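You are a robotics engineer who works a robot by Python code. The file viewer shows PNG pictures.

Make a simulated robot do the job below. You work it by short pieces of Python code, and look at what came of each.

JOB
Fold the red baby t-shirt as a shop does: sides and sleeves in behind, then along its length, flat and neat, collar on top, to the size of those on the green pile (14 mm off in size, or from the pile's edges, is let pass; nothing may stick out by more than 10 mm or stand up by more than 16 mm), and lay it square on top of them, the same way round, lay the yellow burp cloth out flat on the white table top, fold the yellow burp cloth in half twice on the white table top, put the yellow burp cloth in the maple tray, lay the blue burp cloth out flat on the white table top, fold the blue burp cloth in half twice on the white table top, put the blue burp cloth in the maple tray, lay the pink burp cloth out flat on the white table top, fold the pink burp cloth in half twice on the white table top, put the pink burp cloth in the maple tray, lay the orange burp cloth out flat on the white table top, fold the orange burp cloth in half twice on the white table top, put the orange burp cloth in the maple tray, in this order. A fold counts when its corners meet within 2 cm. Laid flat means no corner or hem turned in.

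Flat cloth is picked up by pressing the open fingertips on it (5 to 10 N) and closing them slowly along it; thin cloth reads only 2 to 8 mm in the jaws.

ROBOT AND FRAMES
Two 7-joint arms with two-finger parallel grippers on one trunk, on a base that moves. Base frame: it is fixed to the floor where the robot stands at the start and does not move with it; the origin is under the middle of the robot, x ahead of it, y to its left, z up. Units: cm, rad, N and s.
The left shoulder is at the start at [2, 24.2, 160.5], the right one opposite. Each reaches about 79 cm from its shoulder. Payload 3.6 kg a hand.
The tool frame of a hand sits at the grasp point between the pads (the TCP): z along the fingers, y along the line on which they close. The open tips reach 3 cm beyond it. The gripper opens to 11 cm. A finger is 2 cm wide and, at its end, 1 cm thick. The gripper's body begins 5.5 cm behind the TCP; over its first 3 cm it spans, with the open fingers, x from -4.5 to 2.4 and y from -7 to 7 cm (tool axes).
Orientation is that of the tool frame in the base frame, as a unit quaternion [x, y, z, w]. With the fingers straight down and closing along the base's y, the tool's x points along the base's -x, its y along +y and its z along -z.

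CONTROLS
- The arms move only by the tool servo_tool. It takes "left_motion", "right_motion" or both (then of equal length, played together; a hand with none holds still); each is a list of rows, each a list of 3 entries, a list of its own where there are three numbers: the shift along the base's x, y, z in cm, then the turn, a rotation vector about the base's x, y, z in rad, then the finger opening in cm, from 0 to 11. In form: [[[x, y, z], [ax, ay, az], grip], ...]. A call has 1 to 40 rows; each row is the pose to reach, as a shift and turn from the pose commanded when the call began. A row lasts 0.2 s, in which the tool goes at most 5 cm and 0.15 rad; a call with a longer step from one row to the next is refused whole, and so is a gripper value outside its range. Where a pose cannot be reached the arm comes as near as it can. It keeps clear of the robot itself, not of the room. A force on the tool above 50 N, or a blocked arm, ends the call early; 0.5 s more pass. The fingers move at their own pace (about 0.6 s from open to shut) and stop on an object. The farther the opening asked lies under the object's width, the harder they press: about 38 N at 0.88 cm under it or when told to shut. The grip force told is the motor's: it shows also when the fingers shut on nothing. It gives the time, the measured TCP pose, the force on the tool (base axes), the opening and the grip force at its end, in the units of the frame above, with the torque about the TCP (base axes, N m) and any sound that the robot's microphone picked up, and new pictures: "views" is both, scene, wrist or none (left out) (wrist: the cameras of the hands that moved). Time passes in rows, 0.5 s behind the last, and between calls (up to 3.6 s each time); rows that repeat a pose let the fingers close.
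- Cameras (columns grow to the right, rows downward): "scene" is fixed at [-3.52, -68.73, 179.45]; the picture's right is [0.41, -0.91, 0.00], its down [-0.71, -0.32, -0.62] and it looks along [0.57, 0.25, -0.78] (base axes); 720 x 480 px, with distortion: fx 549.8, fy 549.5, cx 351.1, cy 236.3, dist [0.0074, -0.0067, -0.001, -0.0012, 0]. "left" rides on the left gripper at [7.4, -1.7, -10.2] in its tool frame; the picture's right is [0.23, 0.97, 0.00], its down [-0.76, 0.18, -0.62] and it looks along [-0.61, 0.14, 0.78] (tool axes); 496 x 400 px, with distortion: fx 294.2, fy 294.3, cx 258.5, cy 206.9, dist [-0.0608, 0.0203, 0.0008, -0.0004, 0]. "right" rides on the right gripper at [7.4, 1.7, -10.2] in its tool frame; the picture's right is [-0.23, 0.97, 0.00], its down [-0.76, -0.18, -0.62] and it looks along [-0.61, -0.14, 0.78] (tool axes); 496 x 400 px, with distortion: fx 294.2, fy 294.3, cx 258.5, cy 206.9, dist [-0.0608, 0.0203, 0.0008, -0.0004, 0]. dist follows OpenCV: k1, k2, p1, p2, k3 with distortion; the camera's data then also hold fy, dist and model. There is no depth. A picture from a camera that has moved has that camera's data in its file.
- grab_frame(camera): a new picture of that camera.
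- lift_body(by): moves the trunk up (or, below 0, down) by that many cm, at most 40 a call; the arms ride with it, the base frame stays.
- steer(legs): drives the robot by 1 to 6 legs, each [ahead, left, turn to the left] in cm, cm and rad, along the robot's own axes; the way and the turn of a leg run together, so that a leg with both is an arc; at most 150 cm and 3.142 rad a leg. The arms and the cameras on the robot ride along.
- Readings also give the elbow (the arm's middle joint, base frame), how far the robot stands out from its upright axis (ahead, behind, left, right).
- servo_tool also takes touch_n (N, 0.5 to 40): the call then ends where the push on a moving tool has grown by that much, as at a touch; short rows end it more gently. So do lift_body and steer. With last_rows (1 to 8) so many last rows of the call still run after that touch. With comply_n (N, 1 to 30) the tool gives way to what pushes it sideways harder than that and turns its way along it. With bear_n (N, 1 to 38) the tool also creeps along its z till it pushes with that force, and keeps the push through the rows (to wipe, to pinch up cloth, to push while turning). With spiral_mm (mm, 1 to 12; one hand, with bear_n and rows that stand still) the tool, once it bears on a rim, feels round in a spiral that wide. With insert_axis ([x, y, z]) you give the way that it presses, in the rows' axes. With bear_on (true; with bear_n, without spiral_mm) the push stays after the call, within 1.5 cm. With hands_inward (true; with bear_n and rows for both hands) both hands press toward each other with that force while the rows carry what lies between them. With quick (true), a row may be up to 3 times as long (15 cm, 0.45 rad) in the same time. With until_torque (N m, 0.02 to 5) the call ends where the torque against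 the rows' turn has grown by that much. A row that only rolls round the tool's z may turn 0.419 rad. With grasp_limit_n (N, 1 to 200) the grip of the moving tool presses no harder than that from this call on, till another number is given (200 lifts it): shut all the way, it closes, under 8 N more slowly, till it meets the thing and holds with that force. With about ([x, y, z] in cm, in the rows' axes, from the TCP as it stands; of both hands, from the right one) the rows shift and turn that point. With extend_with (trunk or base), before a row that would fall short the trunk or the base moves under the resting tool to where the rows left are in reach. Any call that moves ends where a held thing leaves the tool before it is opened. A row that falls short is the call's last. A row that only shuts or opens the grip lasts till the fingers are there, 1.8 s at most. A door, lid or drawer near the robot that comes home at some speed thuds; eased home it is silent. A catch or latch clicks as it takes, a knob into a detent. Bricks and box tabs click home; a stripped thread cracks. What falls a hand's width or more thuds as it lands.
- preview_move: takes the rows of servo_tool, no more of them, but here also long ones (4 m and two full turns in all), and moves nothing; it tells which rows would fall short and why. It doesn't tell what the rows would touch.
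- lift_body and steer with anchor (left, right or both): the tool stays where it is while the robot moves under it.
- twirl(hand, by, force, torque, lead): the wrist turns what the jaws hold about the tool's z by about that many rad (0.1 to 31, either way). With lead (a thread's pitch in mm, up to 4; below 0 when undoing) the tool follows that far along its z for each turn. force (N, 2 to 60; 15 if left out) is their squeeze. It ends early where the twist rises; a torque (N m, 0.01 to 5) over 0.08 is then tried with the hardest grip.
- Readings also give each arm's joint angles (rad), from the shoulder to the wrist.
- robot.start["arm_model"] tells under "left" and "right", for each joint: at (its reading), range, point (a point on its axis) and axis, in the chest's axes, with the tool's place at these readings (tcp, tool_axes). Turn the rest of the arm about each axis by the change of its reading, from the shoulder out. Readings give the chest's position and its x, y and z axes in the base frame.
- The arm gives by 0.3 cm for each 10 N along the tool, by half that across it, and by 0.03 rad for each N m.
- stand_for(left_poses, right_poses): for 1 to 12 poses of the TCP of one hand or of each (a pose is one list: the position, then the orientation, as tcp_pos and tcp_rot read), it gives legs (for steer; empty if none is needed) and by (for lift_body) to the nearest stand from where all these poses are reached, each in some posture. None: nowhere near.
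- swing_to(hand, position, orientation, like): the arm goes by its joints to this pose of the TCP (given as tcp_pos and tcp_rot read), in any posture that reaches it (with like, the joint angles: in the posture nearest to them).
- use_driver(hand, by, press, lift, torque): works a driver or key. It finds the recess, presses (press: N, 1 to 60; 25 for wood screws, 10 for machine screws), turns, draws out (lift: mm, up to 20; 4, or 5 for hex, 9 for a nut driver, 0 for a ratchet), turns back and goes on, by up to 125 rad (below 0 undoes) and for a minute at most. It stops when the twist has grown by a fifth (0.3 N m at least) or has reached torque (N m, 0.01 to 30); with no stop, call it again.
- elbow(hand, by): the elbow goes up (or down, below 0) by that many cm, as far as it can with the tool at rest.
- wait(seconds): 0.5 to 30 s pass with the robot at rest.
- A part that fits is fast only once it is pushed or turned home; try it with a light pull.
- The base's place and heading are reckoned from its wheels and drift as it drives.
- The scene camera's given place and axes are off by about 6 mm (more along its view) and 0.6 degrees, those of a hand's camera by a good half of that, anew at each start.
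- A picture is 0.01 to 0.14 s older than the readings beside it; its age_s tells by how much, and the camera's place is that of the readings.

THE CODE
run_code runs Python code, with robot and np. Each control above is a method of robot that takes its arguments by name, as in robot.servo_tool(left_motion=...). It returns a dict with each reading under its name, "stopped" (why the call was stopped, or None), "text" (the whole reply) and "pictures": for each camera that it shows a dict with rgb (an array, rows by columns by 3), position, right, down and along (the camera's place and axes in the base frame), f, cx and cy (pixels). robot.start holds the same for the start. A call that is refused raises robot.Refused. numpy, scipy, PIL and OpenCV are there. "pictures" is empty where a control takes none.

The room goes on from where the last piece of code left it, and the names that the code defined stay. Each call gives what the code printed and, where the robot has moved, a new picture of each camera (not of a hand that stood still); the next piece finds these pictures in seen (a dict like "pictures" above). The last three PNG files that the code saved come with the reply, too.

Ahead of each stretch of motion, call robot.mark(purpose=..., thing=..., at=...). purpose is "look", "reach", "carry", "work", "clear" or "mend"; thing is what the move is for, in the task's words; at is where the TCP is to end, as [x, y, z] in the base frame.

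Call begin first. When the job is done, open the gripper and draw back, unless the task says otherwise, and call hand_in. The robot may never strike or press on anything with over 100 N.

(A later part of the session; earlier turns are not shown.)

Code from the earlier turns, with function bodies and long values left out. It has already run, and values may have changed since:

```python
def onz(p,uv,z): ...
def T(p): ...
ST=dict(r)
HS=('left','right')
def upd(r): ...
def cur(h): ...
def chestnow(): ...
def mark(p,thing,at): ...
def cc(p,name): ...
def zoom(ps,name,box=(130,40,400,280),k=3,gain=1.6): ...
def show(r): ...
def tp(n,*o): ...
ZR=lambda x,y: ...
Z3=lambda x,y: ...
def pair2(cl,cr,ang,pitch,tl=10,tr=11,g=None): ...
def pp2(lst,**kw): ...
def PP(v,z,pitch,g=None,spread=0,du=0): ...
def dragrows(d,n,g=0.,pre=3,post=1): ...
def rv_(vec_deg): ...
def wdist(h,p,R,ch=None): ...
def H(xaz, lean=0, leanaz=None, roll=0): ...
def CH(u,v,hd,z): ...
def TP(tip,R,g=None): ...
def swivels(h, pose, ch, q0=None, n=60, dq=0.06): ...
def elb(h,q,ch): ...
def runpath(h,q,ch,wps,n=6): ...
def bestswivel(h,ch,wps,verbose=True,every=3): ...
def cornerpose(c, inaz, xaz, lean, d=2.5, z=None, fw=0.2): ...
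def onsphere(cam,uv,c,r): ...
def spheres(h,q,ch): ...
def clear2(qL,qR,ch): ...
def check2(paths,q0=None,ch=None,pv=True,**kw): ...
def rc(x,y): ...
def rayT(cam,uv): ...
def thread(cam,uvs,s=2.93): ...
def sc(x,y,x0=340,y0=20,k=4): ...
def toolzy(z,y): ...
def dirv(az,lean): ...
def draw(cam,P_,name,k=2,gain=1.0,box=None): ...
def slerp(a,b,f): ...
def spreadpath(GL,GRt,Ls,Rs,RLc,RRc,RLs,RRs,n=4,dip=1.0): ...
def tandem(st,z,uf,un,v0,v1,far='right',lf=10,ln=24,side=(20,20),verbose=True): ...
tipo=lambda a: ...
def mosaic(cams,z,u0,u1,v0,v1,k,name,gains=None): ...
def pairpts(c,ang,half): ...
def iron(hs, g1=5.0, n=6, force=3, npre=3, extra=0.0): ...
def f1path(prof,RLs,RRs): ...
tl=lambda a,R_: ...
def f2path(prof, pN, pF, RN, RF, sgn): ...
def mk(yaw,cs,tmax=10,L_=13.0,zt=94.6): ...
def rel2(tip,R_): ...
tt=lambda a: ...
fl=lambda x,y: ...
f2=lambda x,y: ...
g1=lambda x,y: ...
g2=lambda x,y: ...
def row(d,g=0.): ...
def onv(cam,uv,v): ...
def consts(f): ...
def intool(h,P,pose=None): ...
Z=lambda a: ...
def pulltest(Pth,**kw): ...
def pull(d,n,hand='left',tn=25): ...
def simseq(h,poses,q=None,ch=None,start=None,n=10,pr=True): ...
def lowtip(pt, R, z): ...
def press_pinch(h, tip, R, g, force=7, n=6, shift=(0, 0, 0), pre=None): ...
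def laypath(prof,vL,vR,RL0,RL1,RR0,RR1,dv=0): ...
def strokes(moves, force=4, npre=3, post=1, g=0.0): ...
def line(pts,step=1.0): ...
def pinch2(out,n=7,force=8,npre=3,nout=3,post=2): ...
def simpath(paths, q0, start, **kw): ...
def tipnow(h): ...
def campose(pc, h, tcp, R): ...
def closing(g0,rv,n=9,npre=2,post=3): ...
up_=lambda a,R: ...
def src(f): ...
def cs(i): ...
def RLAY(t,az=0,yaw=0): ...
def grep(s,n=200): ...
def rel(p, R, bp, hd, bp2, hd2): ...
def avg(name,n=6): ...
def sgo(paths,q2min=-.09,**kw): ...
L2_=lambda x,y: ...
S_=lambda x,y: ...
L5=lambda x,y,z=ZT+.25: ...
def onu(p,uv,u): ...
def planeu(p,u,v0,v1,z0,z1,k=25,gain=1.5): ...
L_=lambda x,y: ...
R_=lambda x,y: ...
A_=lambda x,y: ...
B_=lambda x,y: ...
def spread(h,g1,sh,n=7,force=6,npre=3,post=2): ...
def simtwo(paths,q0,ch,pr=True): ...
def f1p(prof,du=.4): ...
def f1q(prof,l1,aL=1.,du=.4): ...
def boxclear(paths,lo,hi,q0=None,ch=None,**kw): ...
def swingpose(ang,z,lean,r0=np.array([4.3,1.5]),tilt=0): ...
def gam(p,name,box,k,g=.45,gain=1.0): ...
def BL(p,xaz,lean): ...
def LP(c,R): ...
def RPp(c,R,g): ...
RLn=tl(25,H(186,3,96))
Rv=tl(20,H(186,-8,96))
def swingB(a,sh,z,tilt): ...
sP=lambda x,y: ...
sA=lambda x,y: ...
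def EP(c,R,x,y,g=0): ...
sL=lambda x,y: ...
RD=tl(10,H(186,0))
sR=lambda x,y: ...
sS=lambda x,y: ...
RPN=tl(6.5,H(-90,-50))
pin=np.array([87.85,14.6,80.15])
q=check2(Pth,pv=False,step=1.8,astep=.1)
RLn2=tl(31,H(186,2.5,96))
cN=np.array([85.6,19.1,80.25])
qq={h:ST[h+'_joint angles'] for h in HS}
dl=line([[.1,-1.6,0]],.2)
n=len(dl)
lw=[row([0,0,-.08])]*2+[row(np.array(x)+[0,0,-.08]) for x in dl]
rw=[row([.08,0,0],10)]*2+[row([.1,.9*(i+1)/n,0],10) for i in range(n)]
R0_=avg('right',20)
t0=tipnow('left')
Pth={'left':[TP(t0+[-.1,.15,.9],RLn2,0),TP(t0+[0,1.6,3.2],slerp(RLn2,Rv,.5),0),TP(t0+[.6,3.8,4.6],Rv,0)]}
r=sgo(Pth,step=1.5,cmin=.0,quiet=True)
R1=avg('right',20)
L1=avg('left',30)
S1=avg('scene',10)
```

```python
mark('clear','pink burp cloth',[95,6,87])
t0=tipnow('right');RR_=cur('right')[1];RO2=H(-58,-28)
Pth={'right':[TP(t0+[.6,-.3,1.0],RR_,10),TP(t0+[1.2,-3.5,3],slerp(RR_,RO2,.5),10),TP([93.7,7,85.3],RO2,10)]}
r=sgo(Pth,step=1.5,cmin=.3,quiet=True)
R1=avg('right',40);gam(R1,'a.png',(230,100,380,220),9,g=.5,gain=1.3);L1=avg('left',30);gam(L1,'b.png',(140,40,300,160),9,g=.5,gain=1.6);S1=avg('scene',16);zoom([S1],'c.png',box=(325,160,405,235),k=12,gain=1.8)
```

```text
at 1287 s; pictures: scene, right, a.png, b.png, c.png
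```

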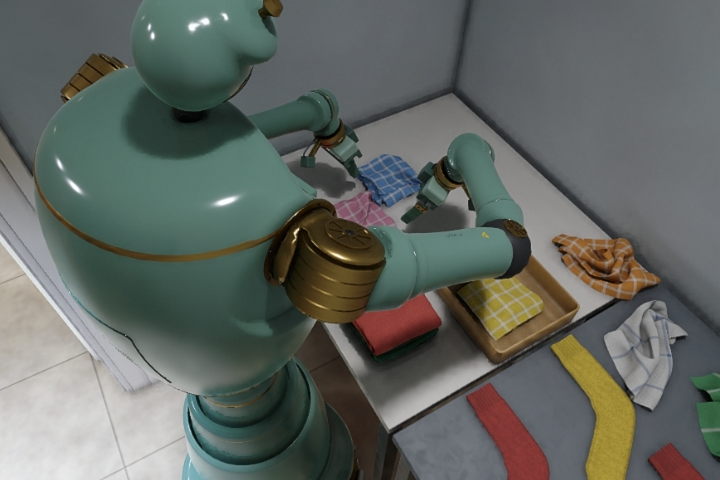

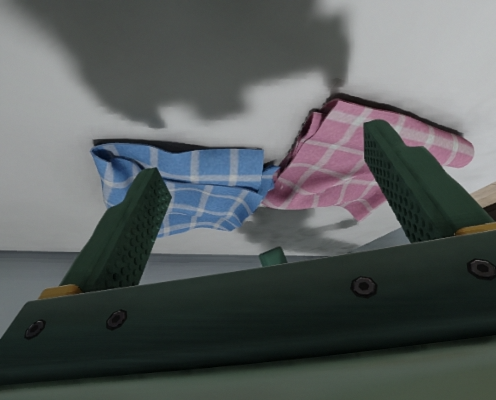

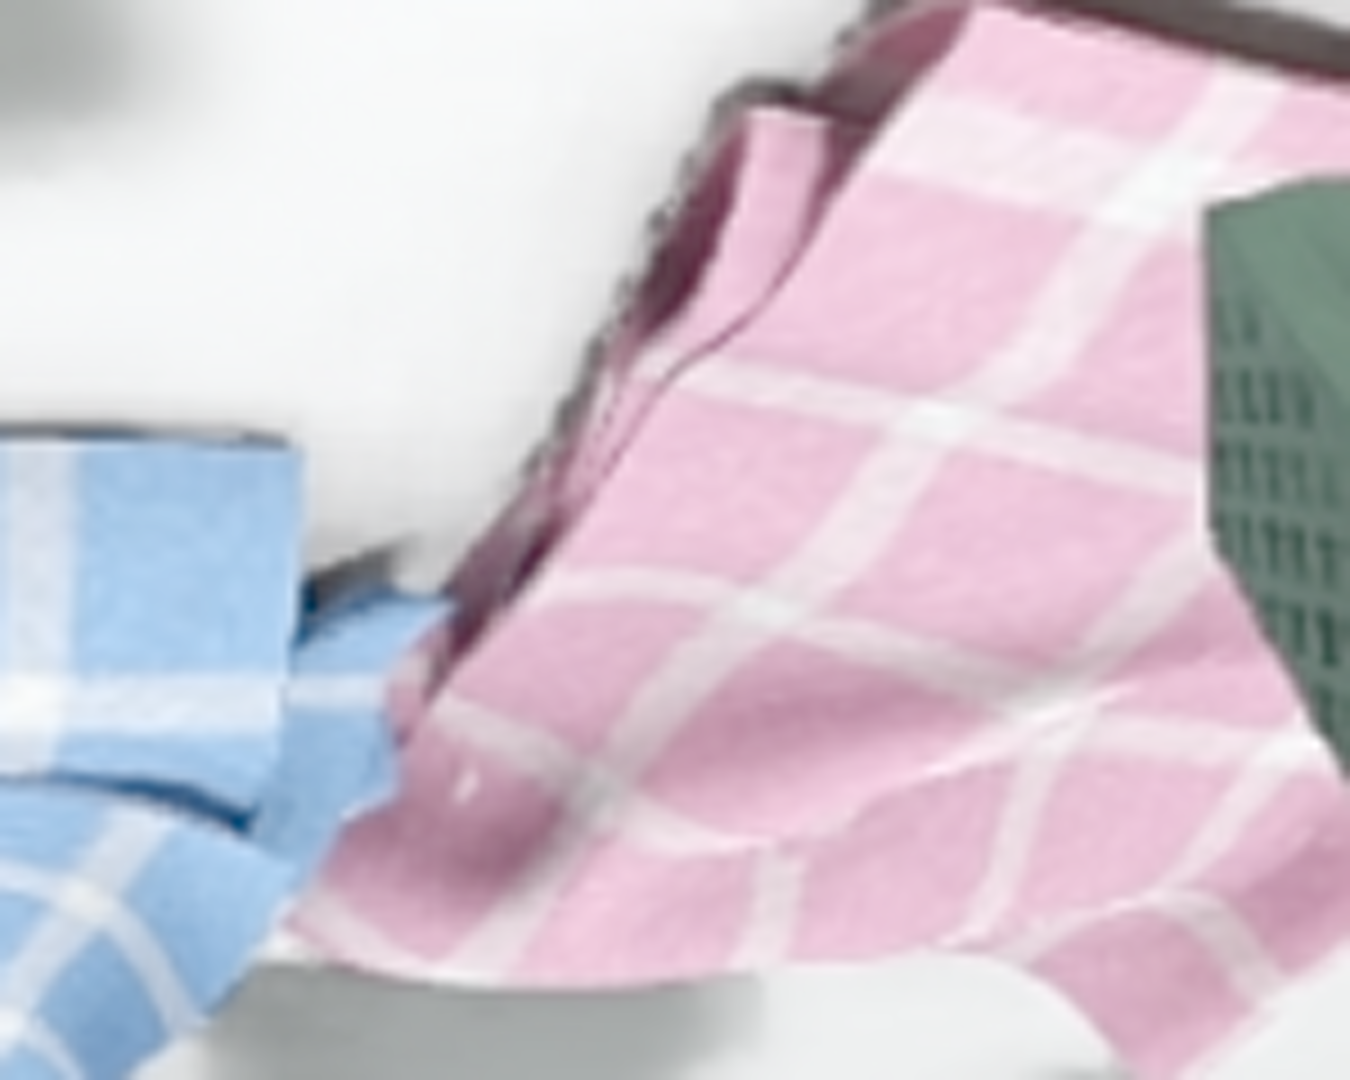

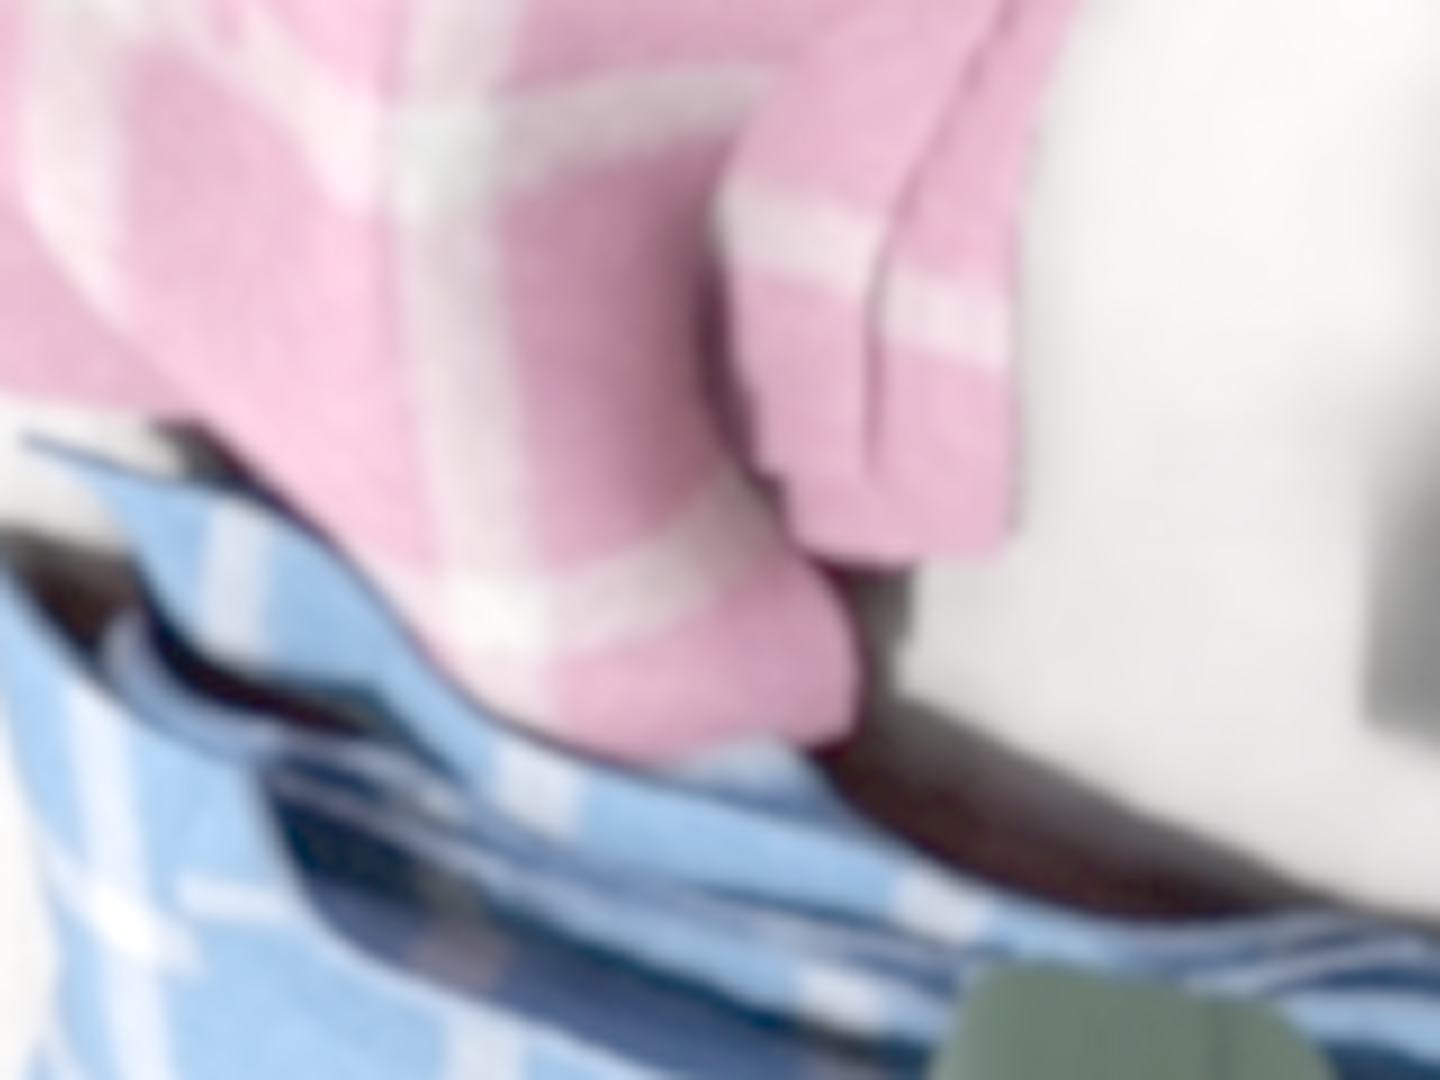

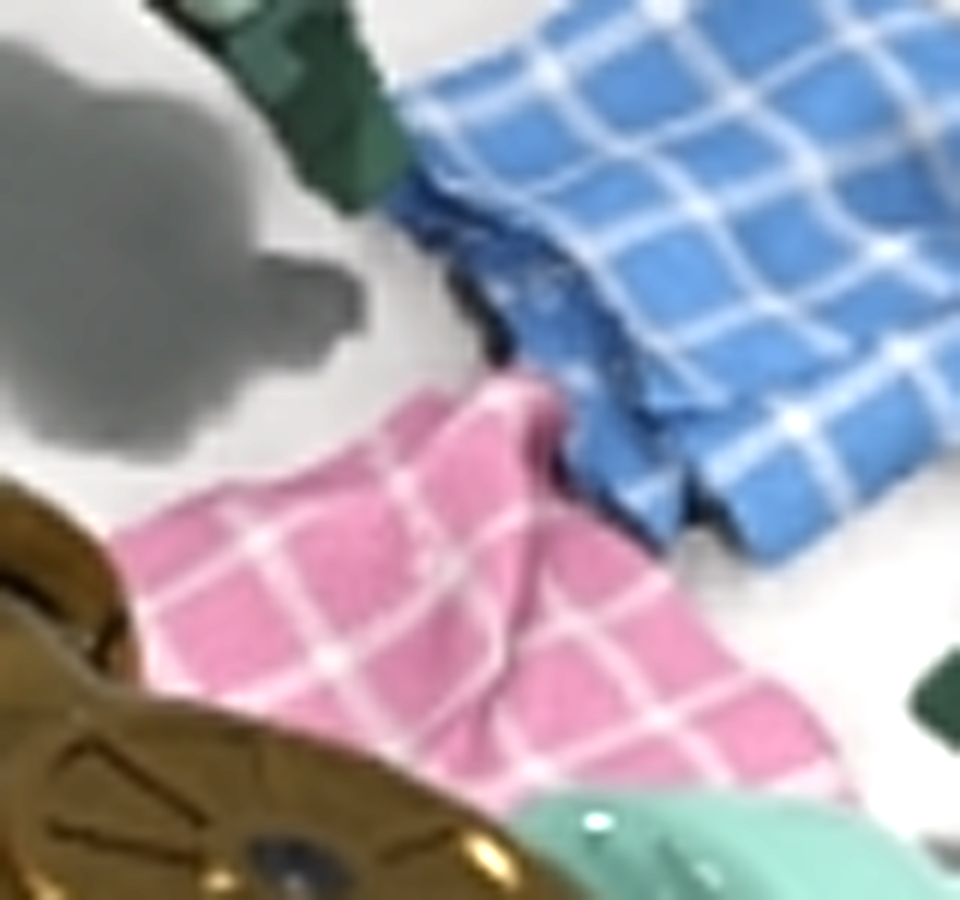

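```python
ps,pl,pr=cc(S1,'scene'),cc(L1,'left'),cc(R1,'right')
sL=lambda x,y:(140+x/9,40+y/9);sR=lambda x,y:(230+x/9,100+y/9);sS=lambda x,y:(325+x/12,160+y/12)
for n,uv,z in[('R',sL(1003,550),80.2),('L',sL(875,490),80.7),('top',sL(850,730),80.8),('top',sL(850,730),81.3),('top side',sL(820,570),80.8)]: print(n,T(onz(pl,uv,z)).round(2))
tp('R',(pl,sL(1003,550)),(ps,sS(425,388)))
tp('last X',(pl,sL(490,610)),(ps,sS(505,398)))
for n,uv,z in[('bottom stripe1',sR(412,665),80.15),('bottom stripe2',sR(520,520),80.15),('bottom hem',sR(385,720),80.15),('nose',sR(975,5),80.3),('inner nose',sR(750,110),80.6),('R stripe',sR(600,400),80.45)]: print(n,T(onz(pr,uv,z)).round(2))
```

```text
R [87.62 20.24 80.2 ]
L [87.15 19.34 80.7 ]
top [89.12 19.62 80.8 ]
top [88.65 19.67 81.3 ]
top side [87.86 19.13 80.8 ]
R [87.33 20.21 80.34] [0.14, 0.14]
last X [87.44 17.4  82.58] [0.13, 0.13]
bottom stripe1 [88.43 15.72 80.15]
bottom stripe2 [88.47 13.17 80.15]
bottom hem [88.27 16.79 80.15]
nose [88.19  6.41 80.3 ]
inner nose [89.44  7.49 80.6 ]
R stripe [88.81 11.01 80.45]
at 1287 s; pictures: none, as the robot has not moved
```

```python
mark('mend','pink burp cloth',[85.2,19.9,83.3])
pin=np.array([87.98,15.2,80.15]);cN=np.array([85.9,19.35,80.25])
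Pth={'left':[LP(cN+[0,2.4,3.4],slerp(cur('left')[1],RLn2,.5)),LP(cN+[0,1.2,1.8],RLn2),LP(cN+[0,.5,.9],RLn2)],
     'right':[TP([94,10,84.6],slerp(cur('right')[1],RPN,.6),10),RPp(pin+[.3,-1.2,1.8],RPN,10),RPp(pin+[.1,-.1,.55],RPN,10)]}
r=sgo(Pth,step=1.6,astep=.1,cmin=1,quiet=True)
R1=avg('right',30);gam(R1,'a.png',(320,60,460,170),9,g=.45,gain=1.4);L1=avg('left',20);gam(L1,'b.png',(120,70,340,220),6,g=.5,gain=1.6)
```

```text
at 1289 s; pictures: scene, right, left, a.png, b.png
```

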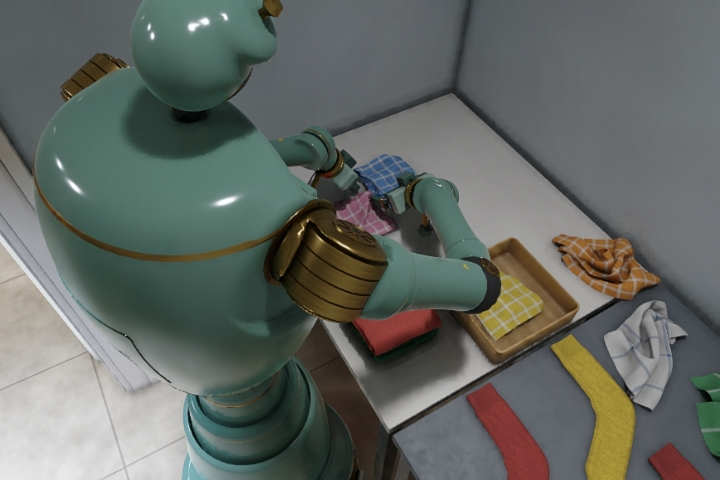

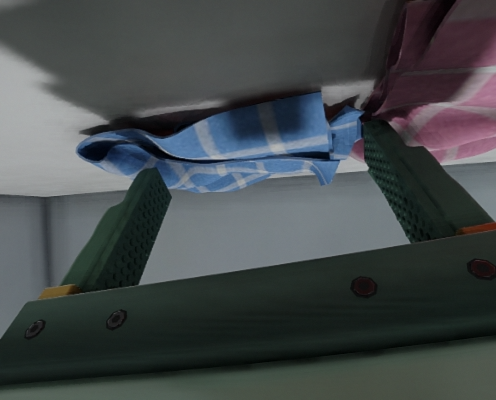

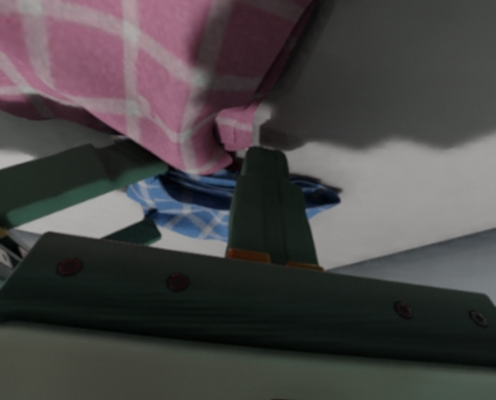

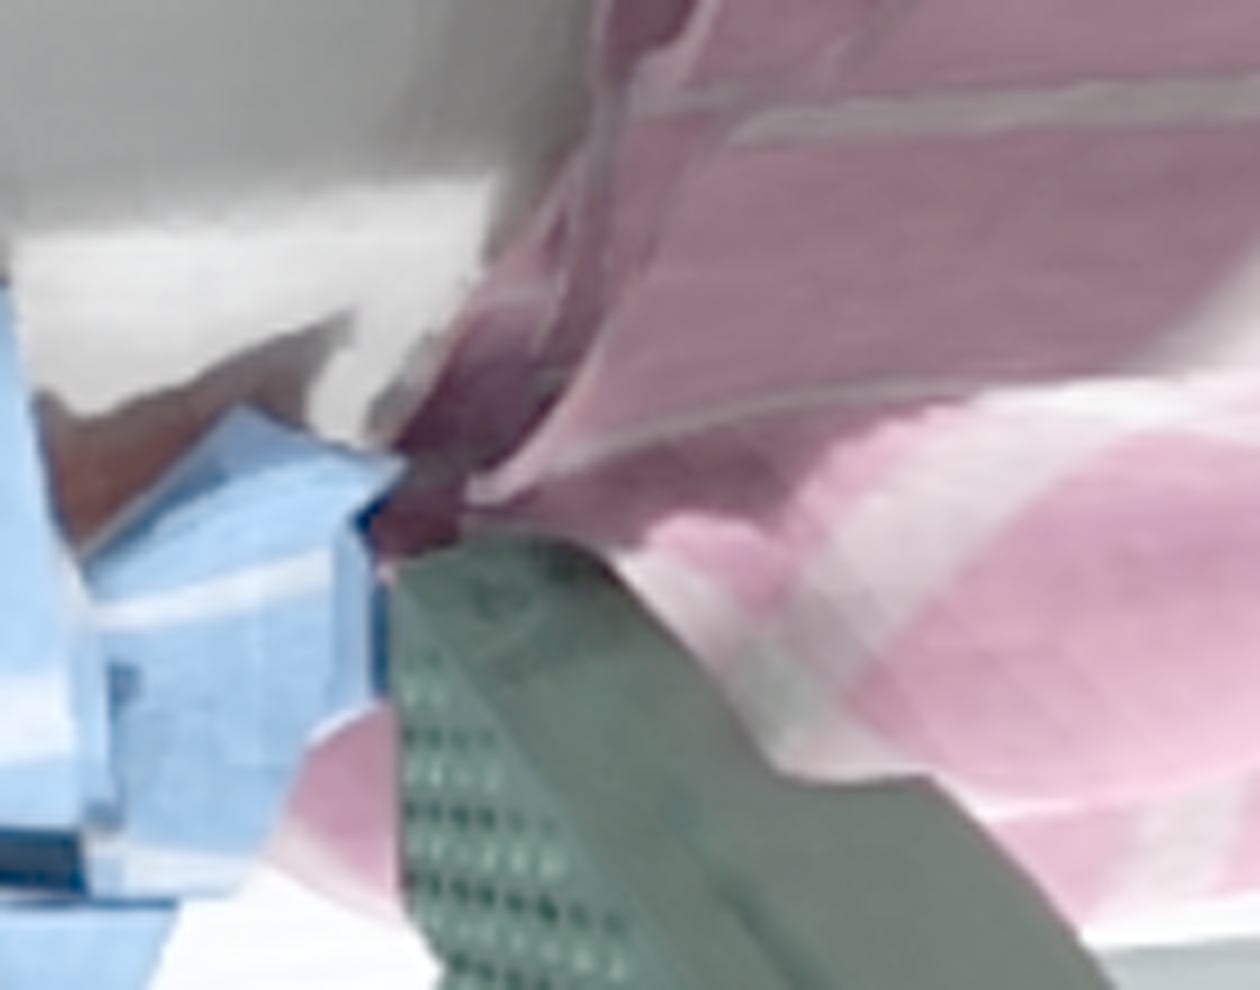

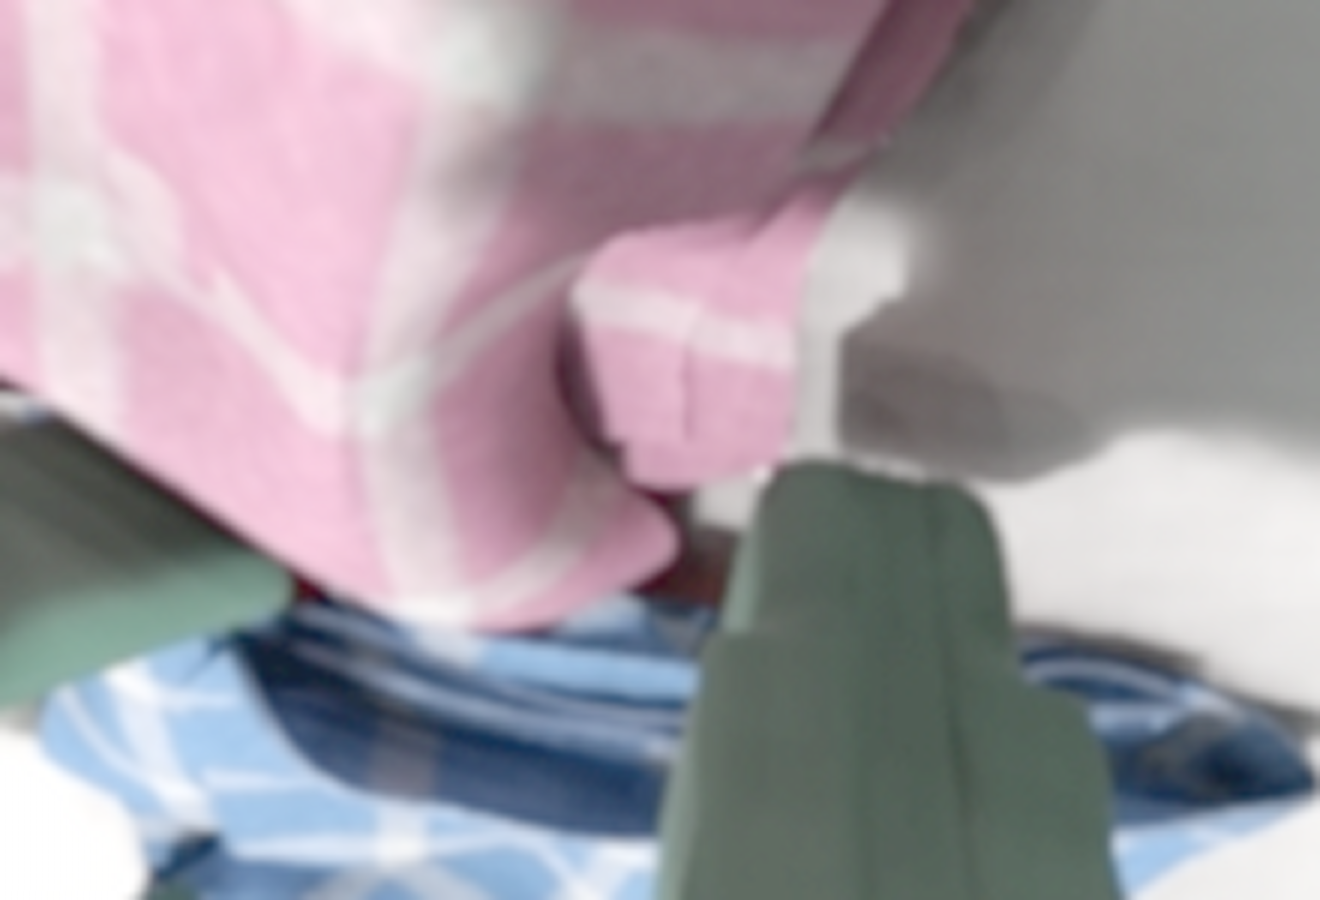

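```python
mark('work','pink burp cloth',[85.2,18.3,83.3])
Pth={'left':[LP(cN+[0,.3,.6],RLn2),LP(cN+[0,.1,.35],RLn2),LP(cN+[0,0,.1],RLn2),LP(cN+[0,0,0],RLn2)],
     'right':[RPp(pin+[.65,0,.5],RPN,10),RPp(pin+[.6,0,.22],RPN,10),RPp(pin+[0,0,.2],RPN,10),RPp(pin+[0,0,-.12],RPN,10)]}
r=sgo(Pth,step=.4,cmin=1,quiet=True);print(T(r['left_force']).round(1),T(r['right_force']).round(1))
R0_=avg('right',20)
dl=line([[.15,-1.7,0]],.2);n=len(dl)
lw=[row([0,0,-.05])]+[row(np.array(x)+[0,0,-.05]) for x in dl];rw=[row([0,0,0],10)]+[row([.05,1.0*(i+1)/n,0],10) for i in range(n)]
r=upd(robot.servo_tool(left_motion=lw,right_motion=rw,views='none'));show(r)
R2_=avg('right',20)
mark('clear','pink burp cloth',[86,21.5,88])
t0=tipnow('left')
Pth={'left':[TP(t0+[-.1,.15,.9],RLn2,0),TP(t0+[0,1.6,3.2],slerp(RLn2,Rv,.5),0),TP(t0+[.3,3.6,4.6],Rv,0)]}
r=sgo(Pth,step=1.5,cmin=-.3,quiet=True)
R1=avg('right',20);zoom([R0_,R2_,R1],'a.png',box=(340,40,440,160),k=5,gain=2.8);L1=avg('left',30);gam(L1,'b.png',(140,40,300,160),9,g=.5,gain=1.6);pl=cc(L1,'left')
```

```text
[-1.5 -0.1 -0.2] [ 0.  -0.2  3.3]
t=1293.6 stopped: None
  > stops so far: 4, the hardest at 51 N
  left [85.38 18.55 83.27] z [ 0.51  0.04 -0.86] F [-0.57  1.94 -0.7 ] op 0.0 29.3 elb [50.33 31.68 96.97] q [ 0.41  0.28 -0.81  1.75  0.58 -1.57  1.14]
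  right [93.78 14.45 83.3 ] z [ 0.06  0.77 -0.64] F [-0.2  -2.76  3.3 ] op 9.96 0.0 elb [ 79.62 -24.19 104.91] q [ 0.91  0.31 -1.31  1.18  1.58 -0.59 -0.67]
at 1295 s; pictures: scene, right, left, a.png, b.png
```

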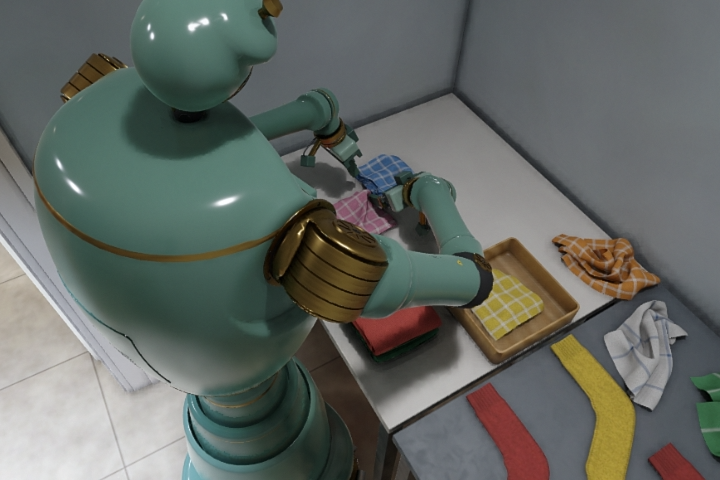

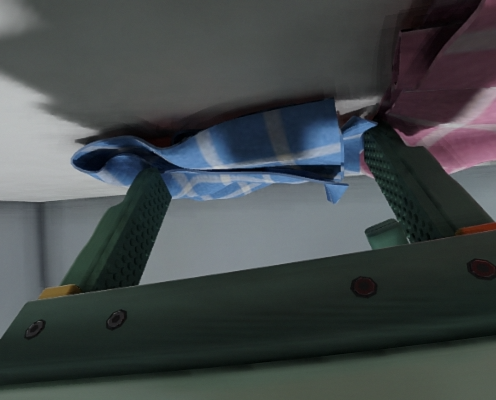

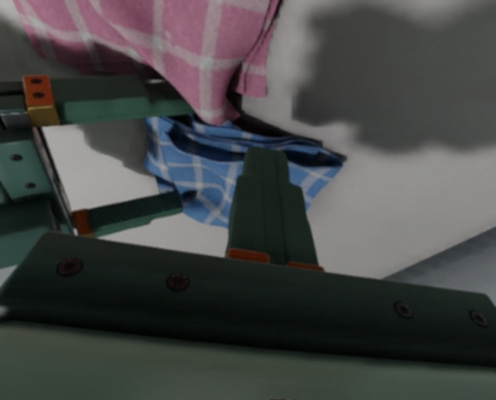

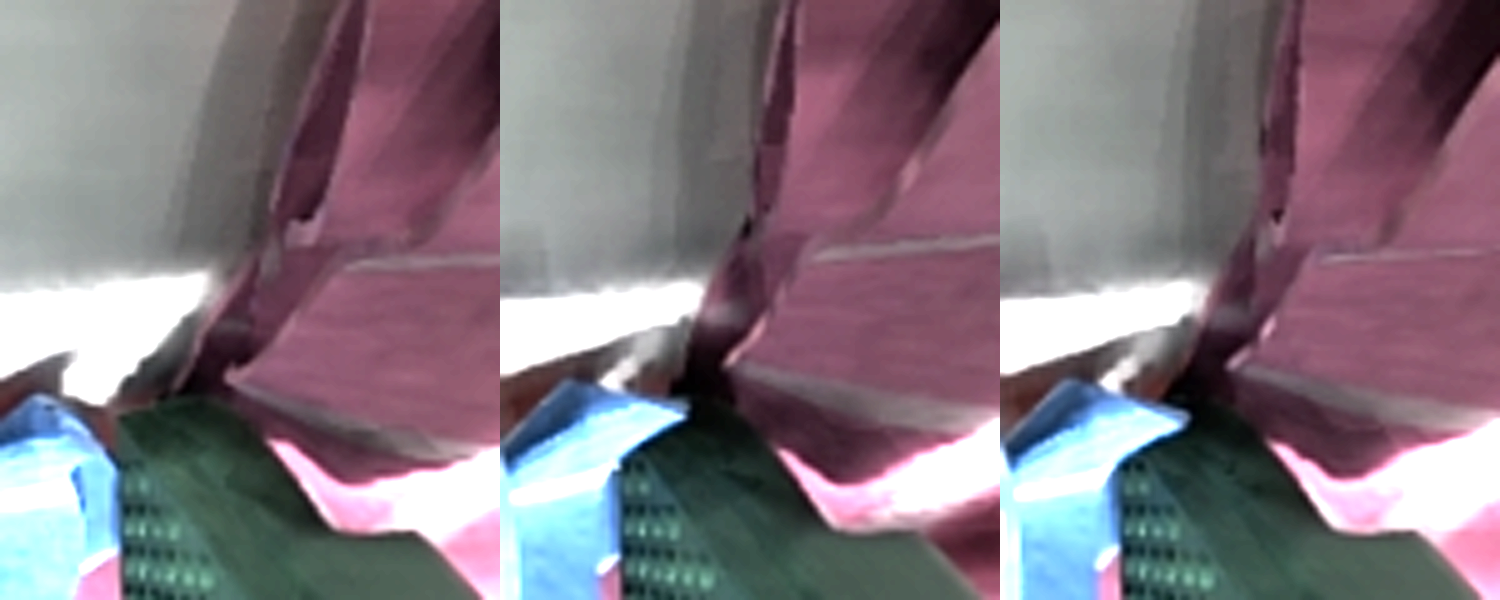

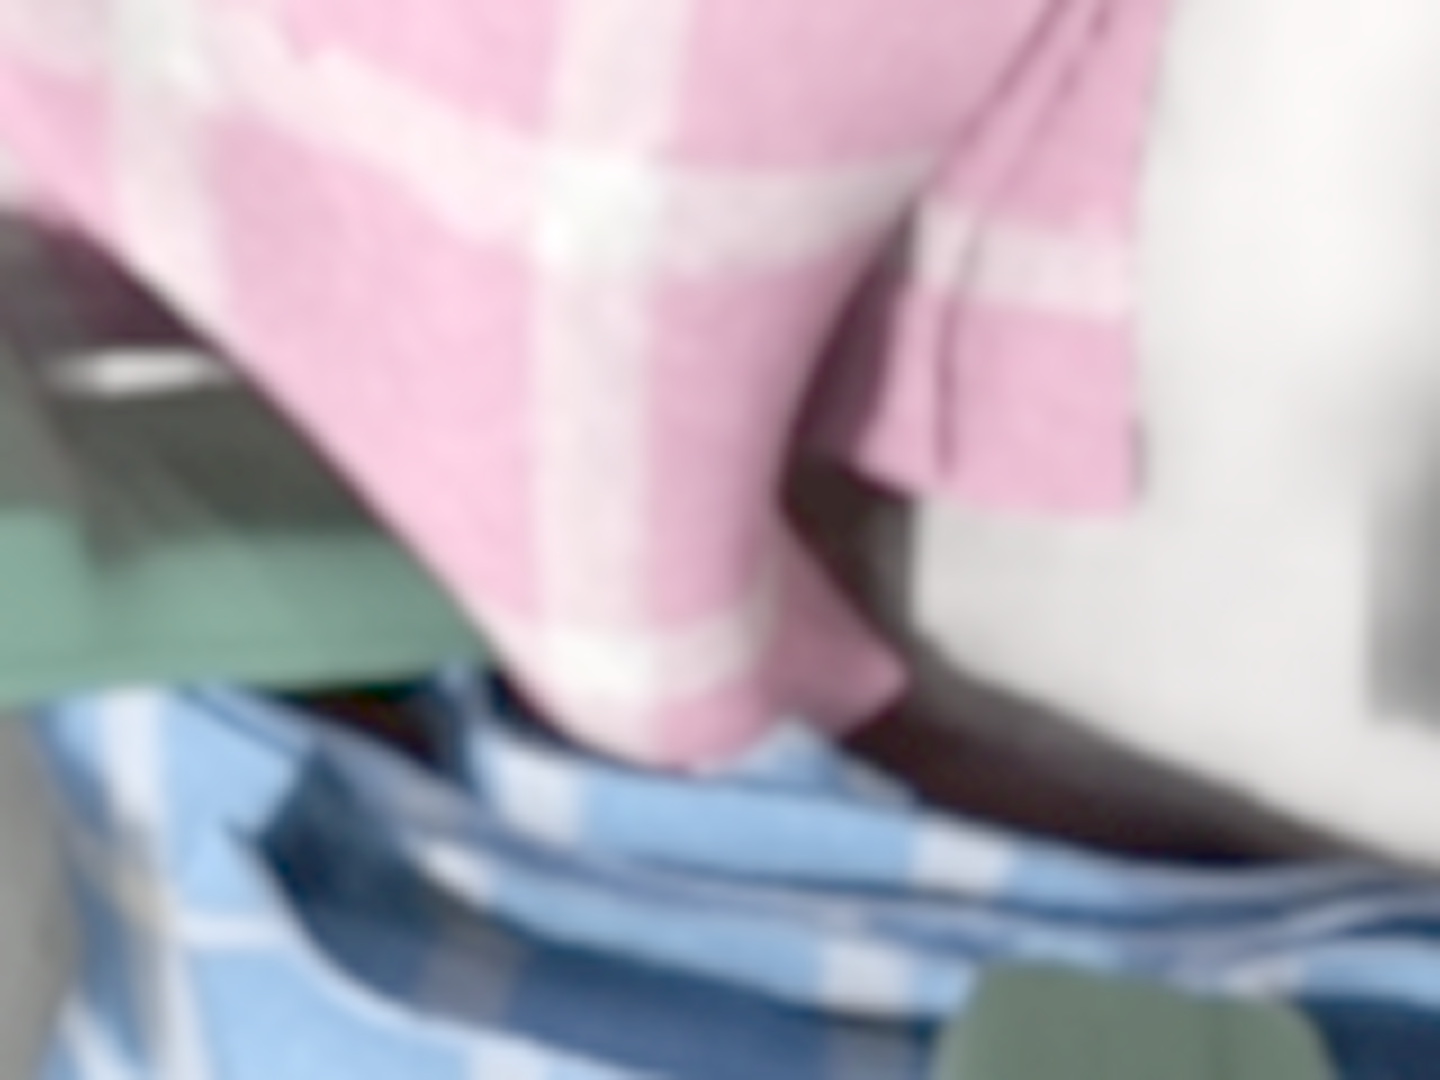

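```python
sL=lambda x,y:(140+x/9,40+y/9)
for n,uv,z in[('R',sL(1135,510),80.2),('R hem',sL(1135,260),80.2),('L',sL(940,480),80.7),('top',sL(905,680),80.8)]: print(n,T(onz(pl,uv,z)).round(2))
Rc=T(onz(pl,sL(1135,260),80.2))
mark('work','pink burp cloth',[85.2,19.2,83.3])
RLn3=tl(29,H(186,3,96));cN=np.array([85.6,Rc[1]-.9,80.2])
Pth={'left':[LP(cN+[0,1.6,2.2],slerp(cur('left')[1],RLn3,.6)),LP(cN+[0,.6,.9],RLn3),LP(cN+[0,.15,.45],RLn3),LP(cN+[0,0,0],RLn3)]}
r=sgo(Pth,step=1.2,cmin=0,quiet=True)
simtwo({'left':[LP(cN+[.4,-2.1,0],RLn3)],'right':[cur('right')]},{h:ST[h+'_joint angles'] for h in HS},chestnow())
rw=[row([0,0,0])]*3+[row(d) for d in line([[.45,-2.1,0]],.22)]
r=upd(robot.servo_tool(left_motion=rw,bear_n=4.5,views='none'));show(r)
R2_=avg('right',20)
mark('clear','pink burp cloth',[86,21.5,88])
t0=tipnow('left')
Pth={'left':[TP(t0+[-.1,.1,.9],RLn3,0),TP(t0+[0,1.4,3.2],slerp(RLn3,Rv,.5),0),TP([86.9,22.1,85.2],Rv,0)]}
r=sgo(Pth,step=1.5,cmin=-.5,quiet=True)
R1=avg('right',20);zoom([R2_,R1],'a.png',box=(340,20,460,160),k=5,gain=2.8);L1=avg('left',30);gam(L1,'b.png',(140,40,300,160),9,g=.5,gain=1.6);pl=cc(L1,'left')
```

```text
R [87.03 20.97 80.2 ]
R hem [85.31 20.44 80.2 ]
L [87.   19.69 80.7 ]
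top [88.63 19.85 80.8 ]
   l [85.3 18.2 83.3] q [ 0.4   0.25 -0.79  1.74  0.59 -1.63  1.13] elb [51. 31. 97.] maxv 37.9 marg 0.65 q4min 1.74 err 0.0
   r [93.8 14.5 83.3] q [ 0.9   0.31 -1.31  1.17  1.58 -0.58 -0.68] elb [ 80. -24. 105.] maxv 18.1 marg 0.71 q4min 1.17 err 0.0
   clear [np.float64(0.1)]
t=1300.3 stopped: None
  > stops so far: 4, the hardest at 51 N
  left [85.58 18.42 83.3 ] z [ 0.48  0.06 -0.88] F [-0.95  4.65  4.1 ] op 0.0 29.9 elb [50.9  30.44 96.6 ] q [ 0.4   0.25 -0.78  1.73  0.59 -1.63  1.13]
  right [93.81 14.45 83.31] z [ 0.07  0.77 -0.64] F [ 0.32 -2.12  3.6 ] op 9.97 0.0 elb [ 79.73 -24.19 104.83] q [ 0.91  0.31 -1.31  1.18  1.58 -0.58 -0.67]
at 1302 s; pictures: scene, left, a.png, b.png
```

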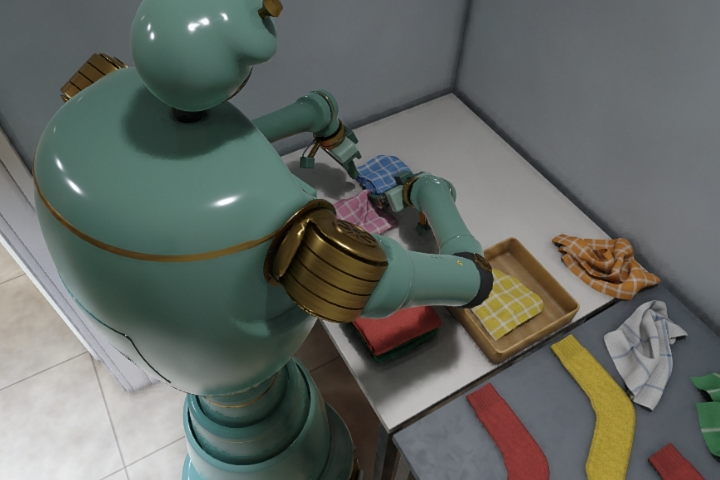

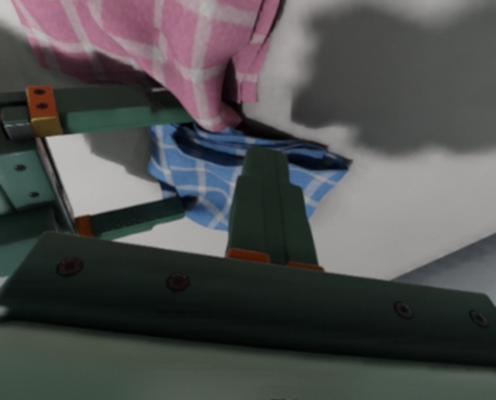

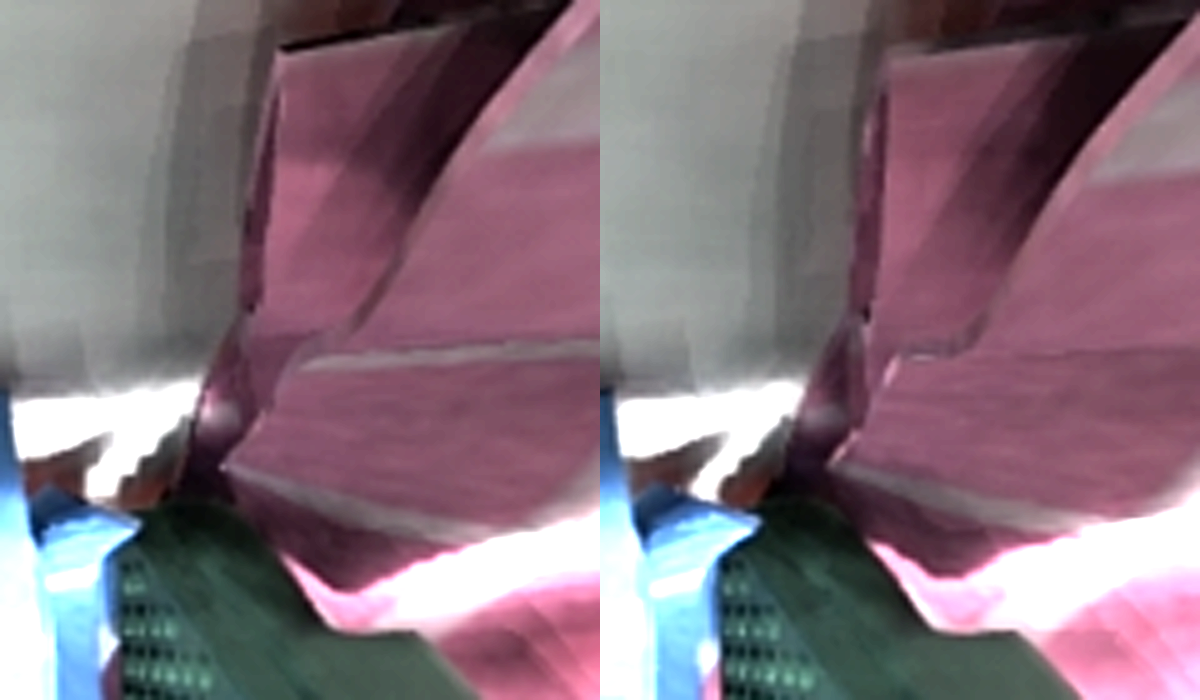

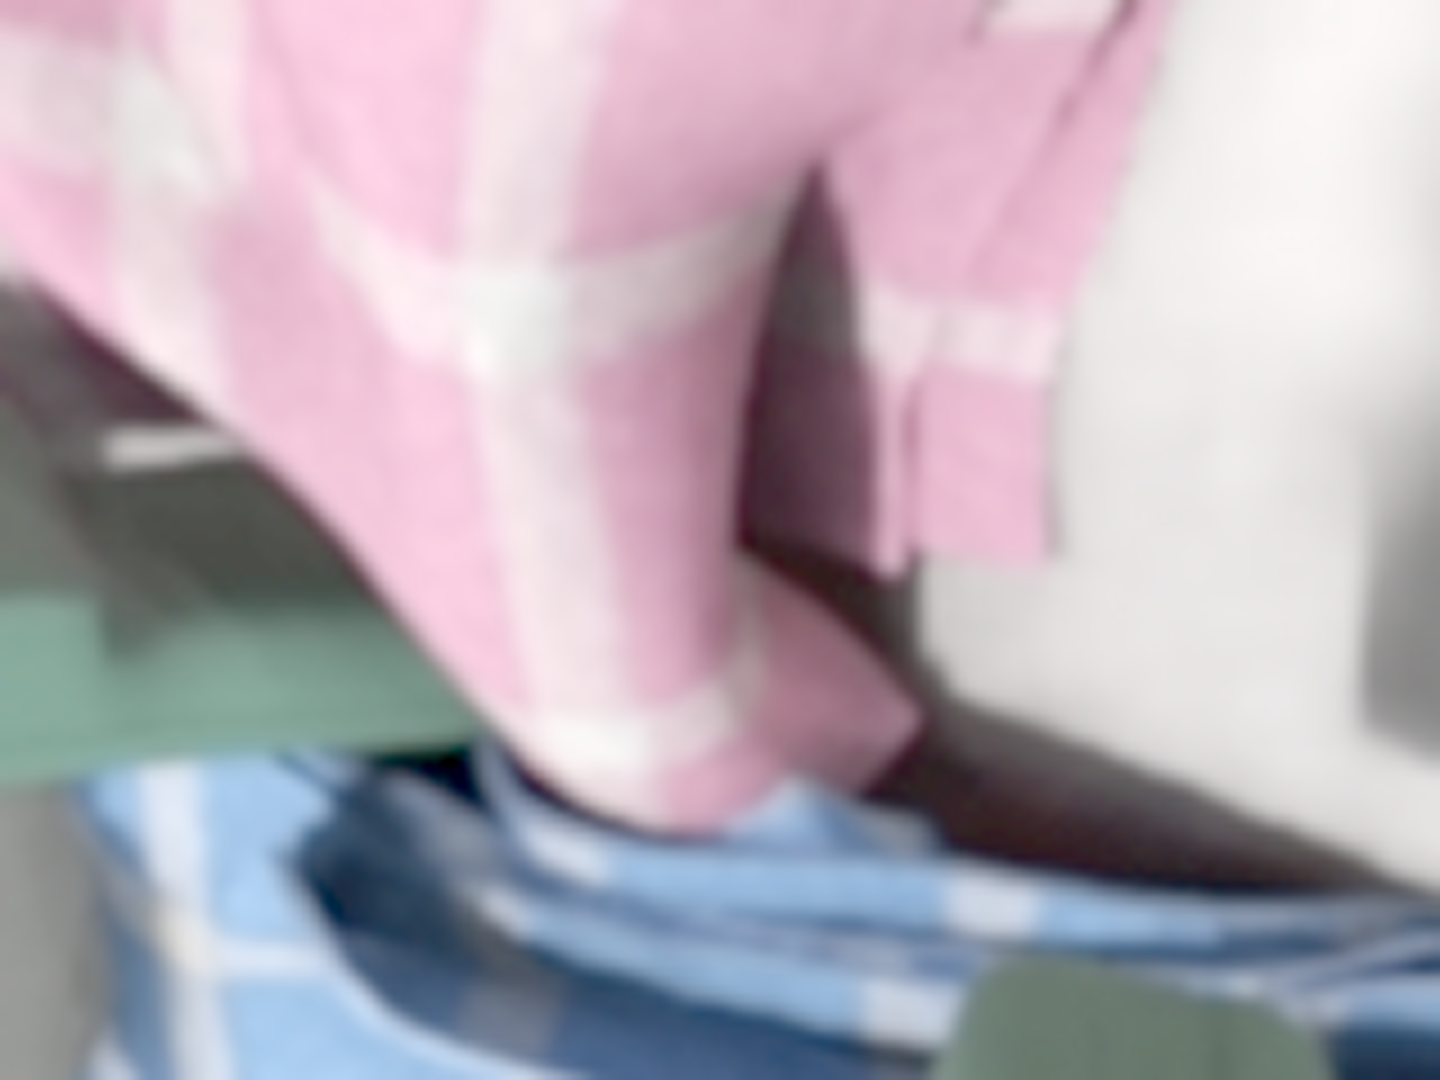

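```python
for n,uv,z in[('R',sL(1050,565),80.2),('R hem',sL(1065,320),80.2),('R hem',sL(1135,150),80.2),('L',sL(900,580),80.9),('L hem',sL(1000,220),80.8),('top',sL(922,720),80.8)]: print(n,T(onz(pl,uv,z)).round(2))
Rc=T(onz(pl,sL(1100,230),80.2));print(Rc)
mark('work','pink burp cloth',[85.2,19.2,83.3])
cN=np.array([84.7,Rc[1]-.95,80.2])
Pth={'left':[LP(cN+[0,1.6,2.2],slerp(cur('left')[1],RLn3,.6)),LP(cN+[0,.6,.9],RLn3),LP(cN+[0,.15,.45],RLn3),LP(cN+[0,0,0],RLn3)]}
r=sgo(Pth,step=1.2,cmin=0,quiet=True)
rw=[row([0,0,0])]*3+[row(d) for d in line([[1.5,-.8,0]],.2)]
r=upd(robot.servo_tool(left_motion=rw,bear_n=4.5,views='none'));show(r)
mark('clear','pink burp cloth',[86,21.5,88])
t0=tipnow('left')
Pth={'left':[TP(t0+[-.1,.1,.9],RLn3,0),TP(t0+[-.2,1.4,3.2],slerp(RLn3,Rv,.5),0),TP([86.9,22.1,85.2],Rv,0)]}
r=sgo(Pth,step=1.5,cmin=-.5,quiet=True)
R1=avg('right',20);zoom([R1],'a.png',box=(340,20,460,160),k=5,gain=2.8);L1=avg('left',30);gam(L1,'b.png',(140,40,300,160),9,g=.5,gain=1.6);pl=cc(L1,'left')
```

```text
R [87.29 20.46 80.2 ]
R hem [85.48 20.07 80.2 ]
R hem [84.24 20.18 80.2 ]
L [87.29 19.57 80.9 ]
L hem [84.61 19.58 80.8 ]
top [88.46 19.96 80.8 ]
[84.81 20.12 80.2 ]
t=1306.6 stopped: None
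  > stops so far: 4, the hardest at 51 N
  left [85.47 19.18 83.22] z [ 0.48  0.05 -0.88] F [-1.3  -0.09  3.6 ] op 0.0 28.7 elb [50.45 30.84 96.22] q [ 0.38  0.26 -0.74  1.74  0.6  -1.62  1.08]
  right [93.8  14.47 83.33] z [ 0.07  0.77 -0.64] F [-1.09 -1.05  4.1 ] op 9.98 0.0 elb [ 79.81 -24.2  104.88] q [ 0.91  0.31 -1.31  1.18  1.58 -0.58 -0.67]
at 1309 s; pictures: scene, a.png, b.png
```

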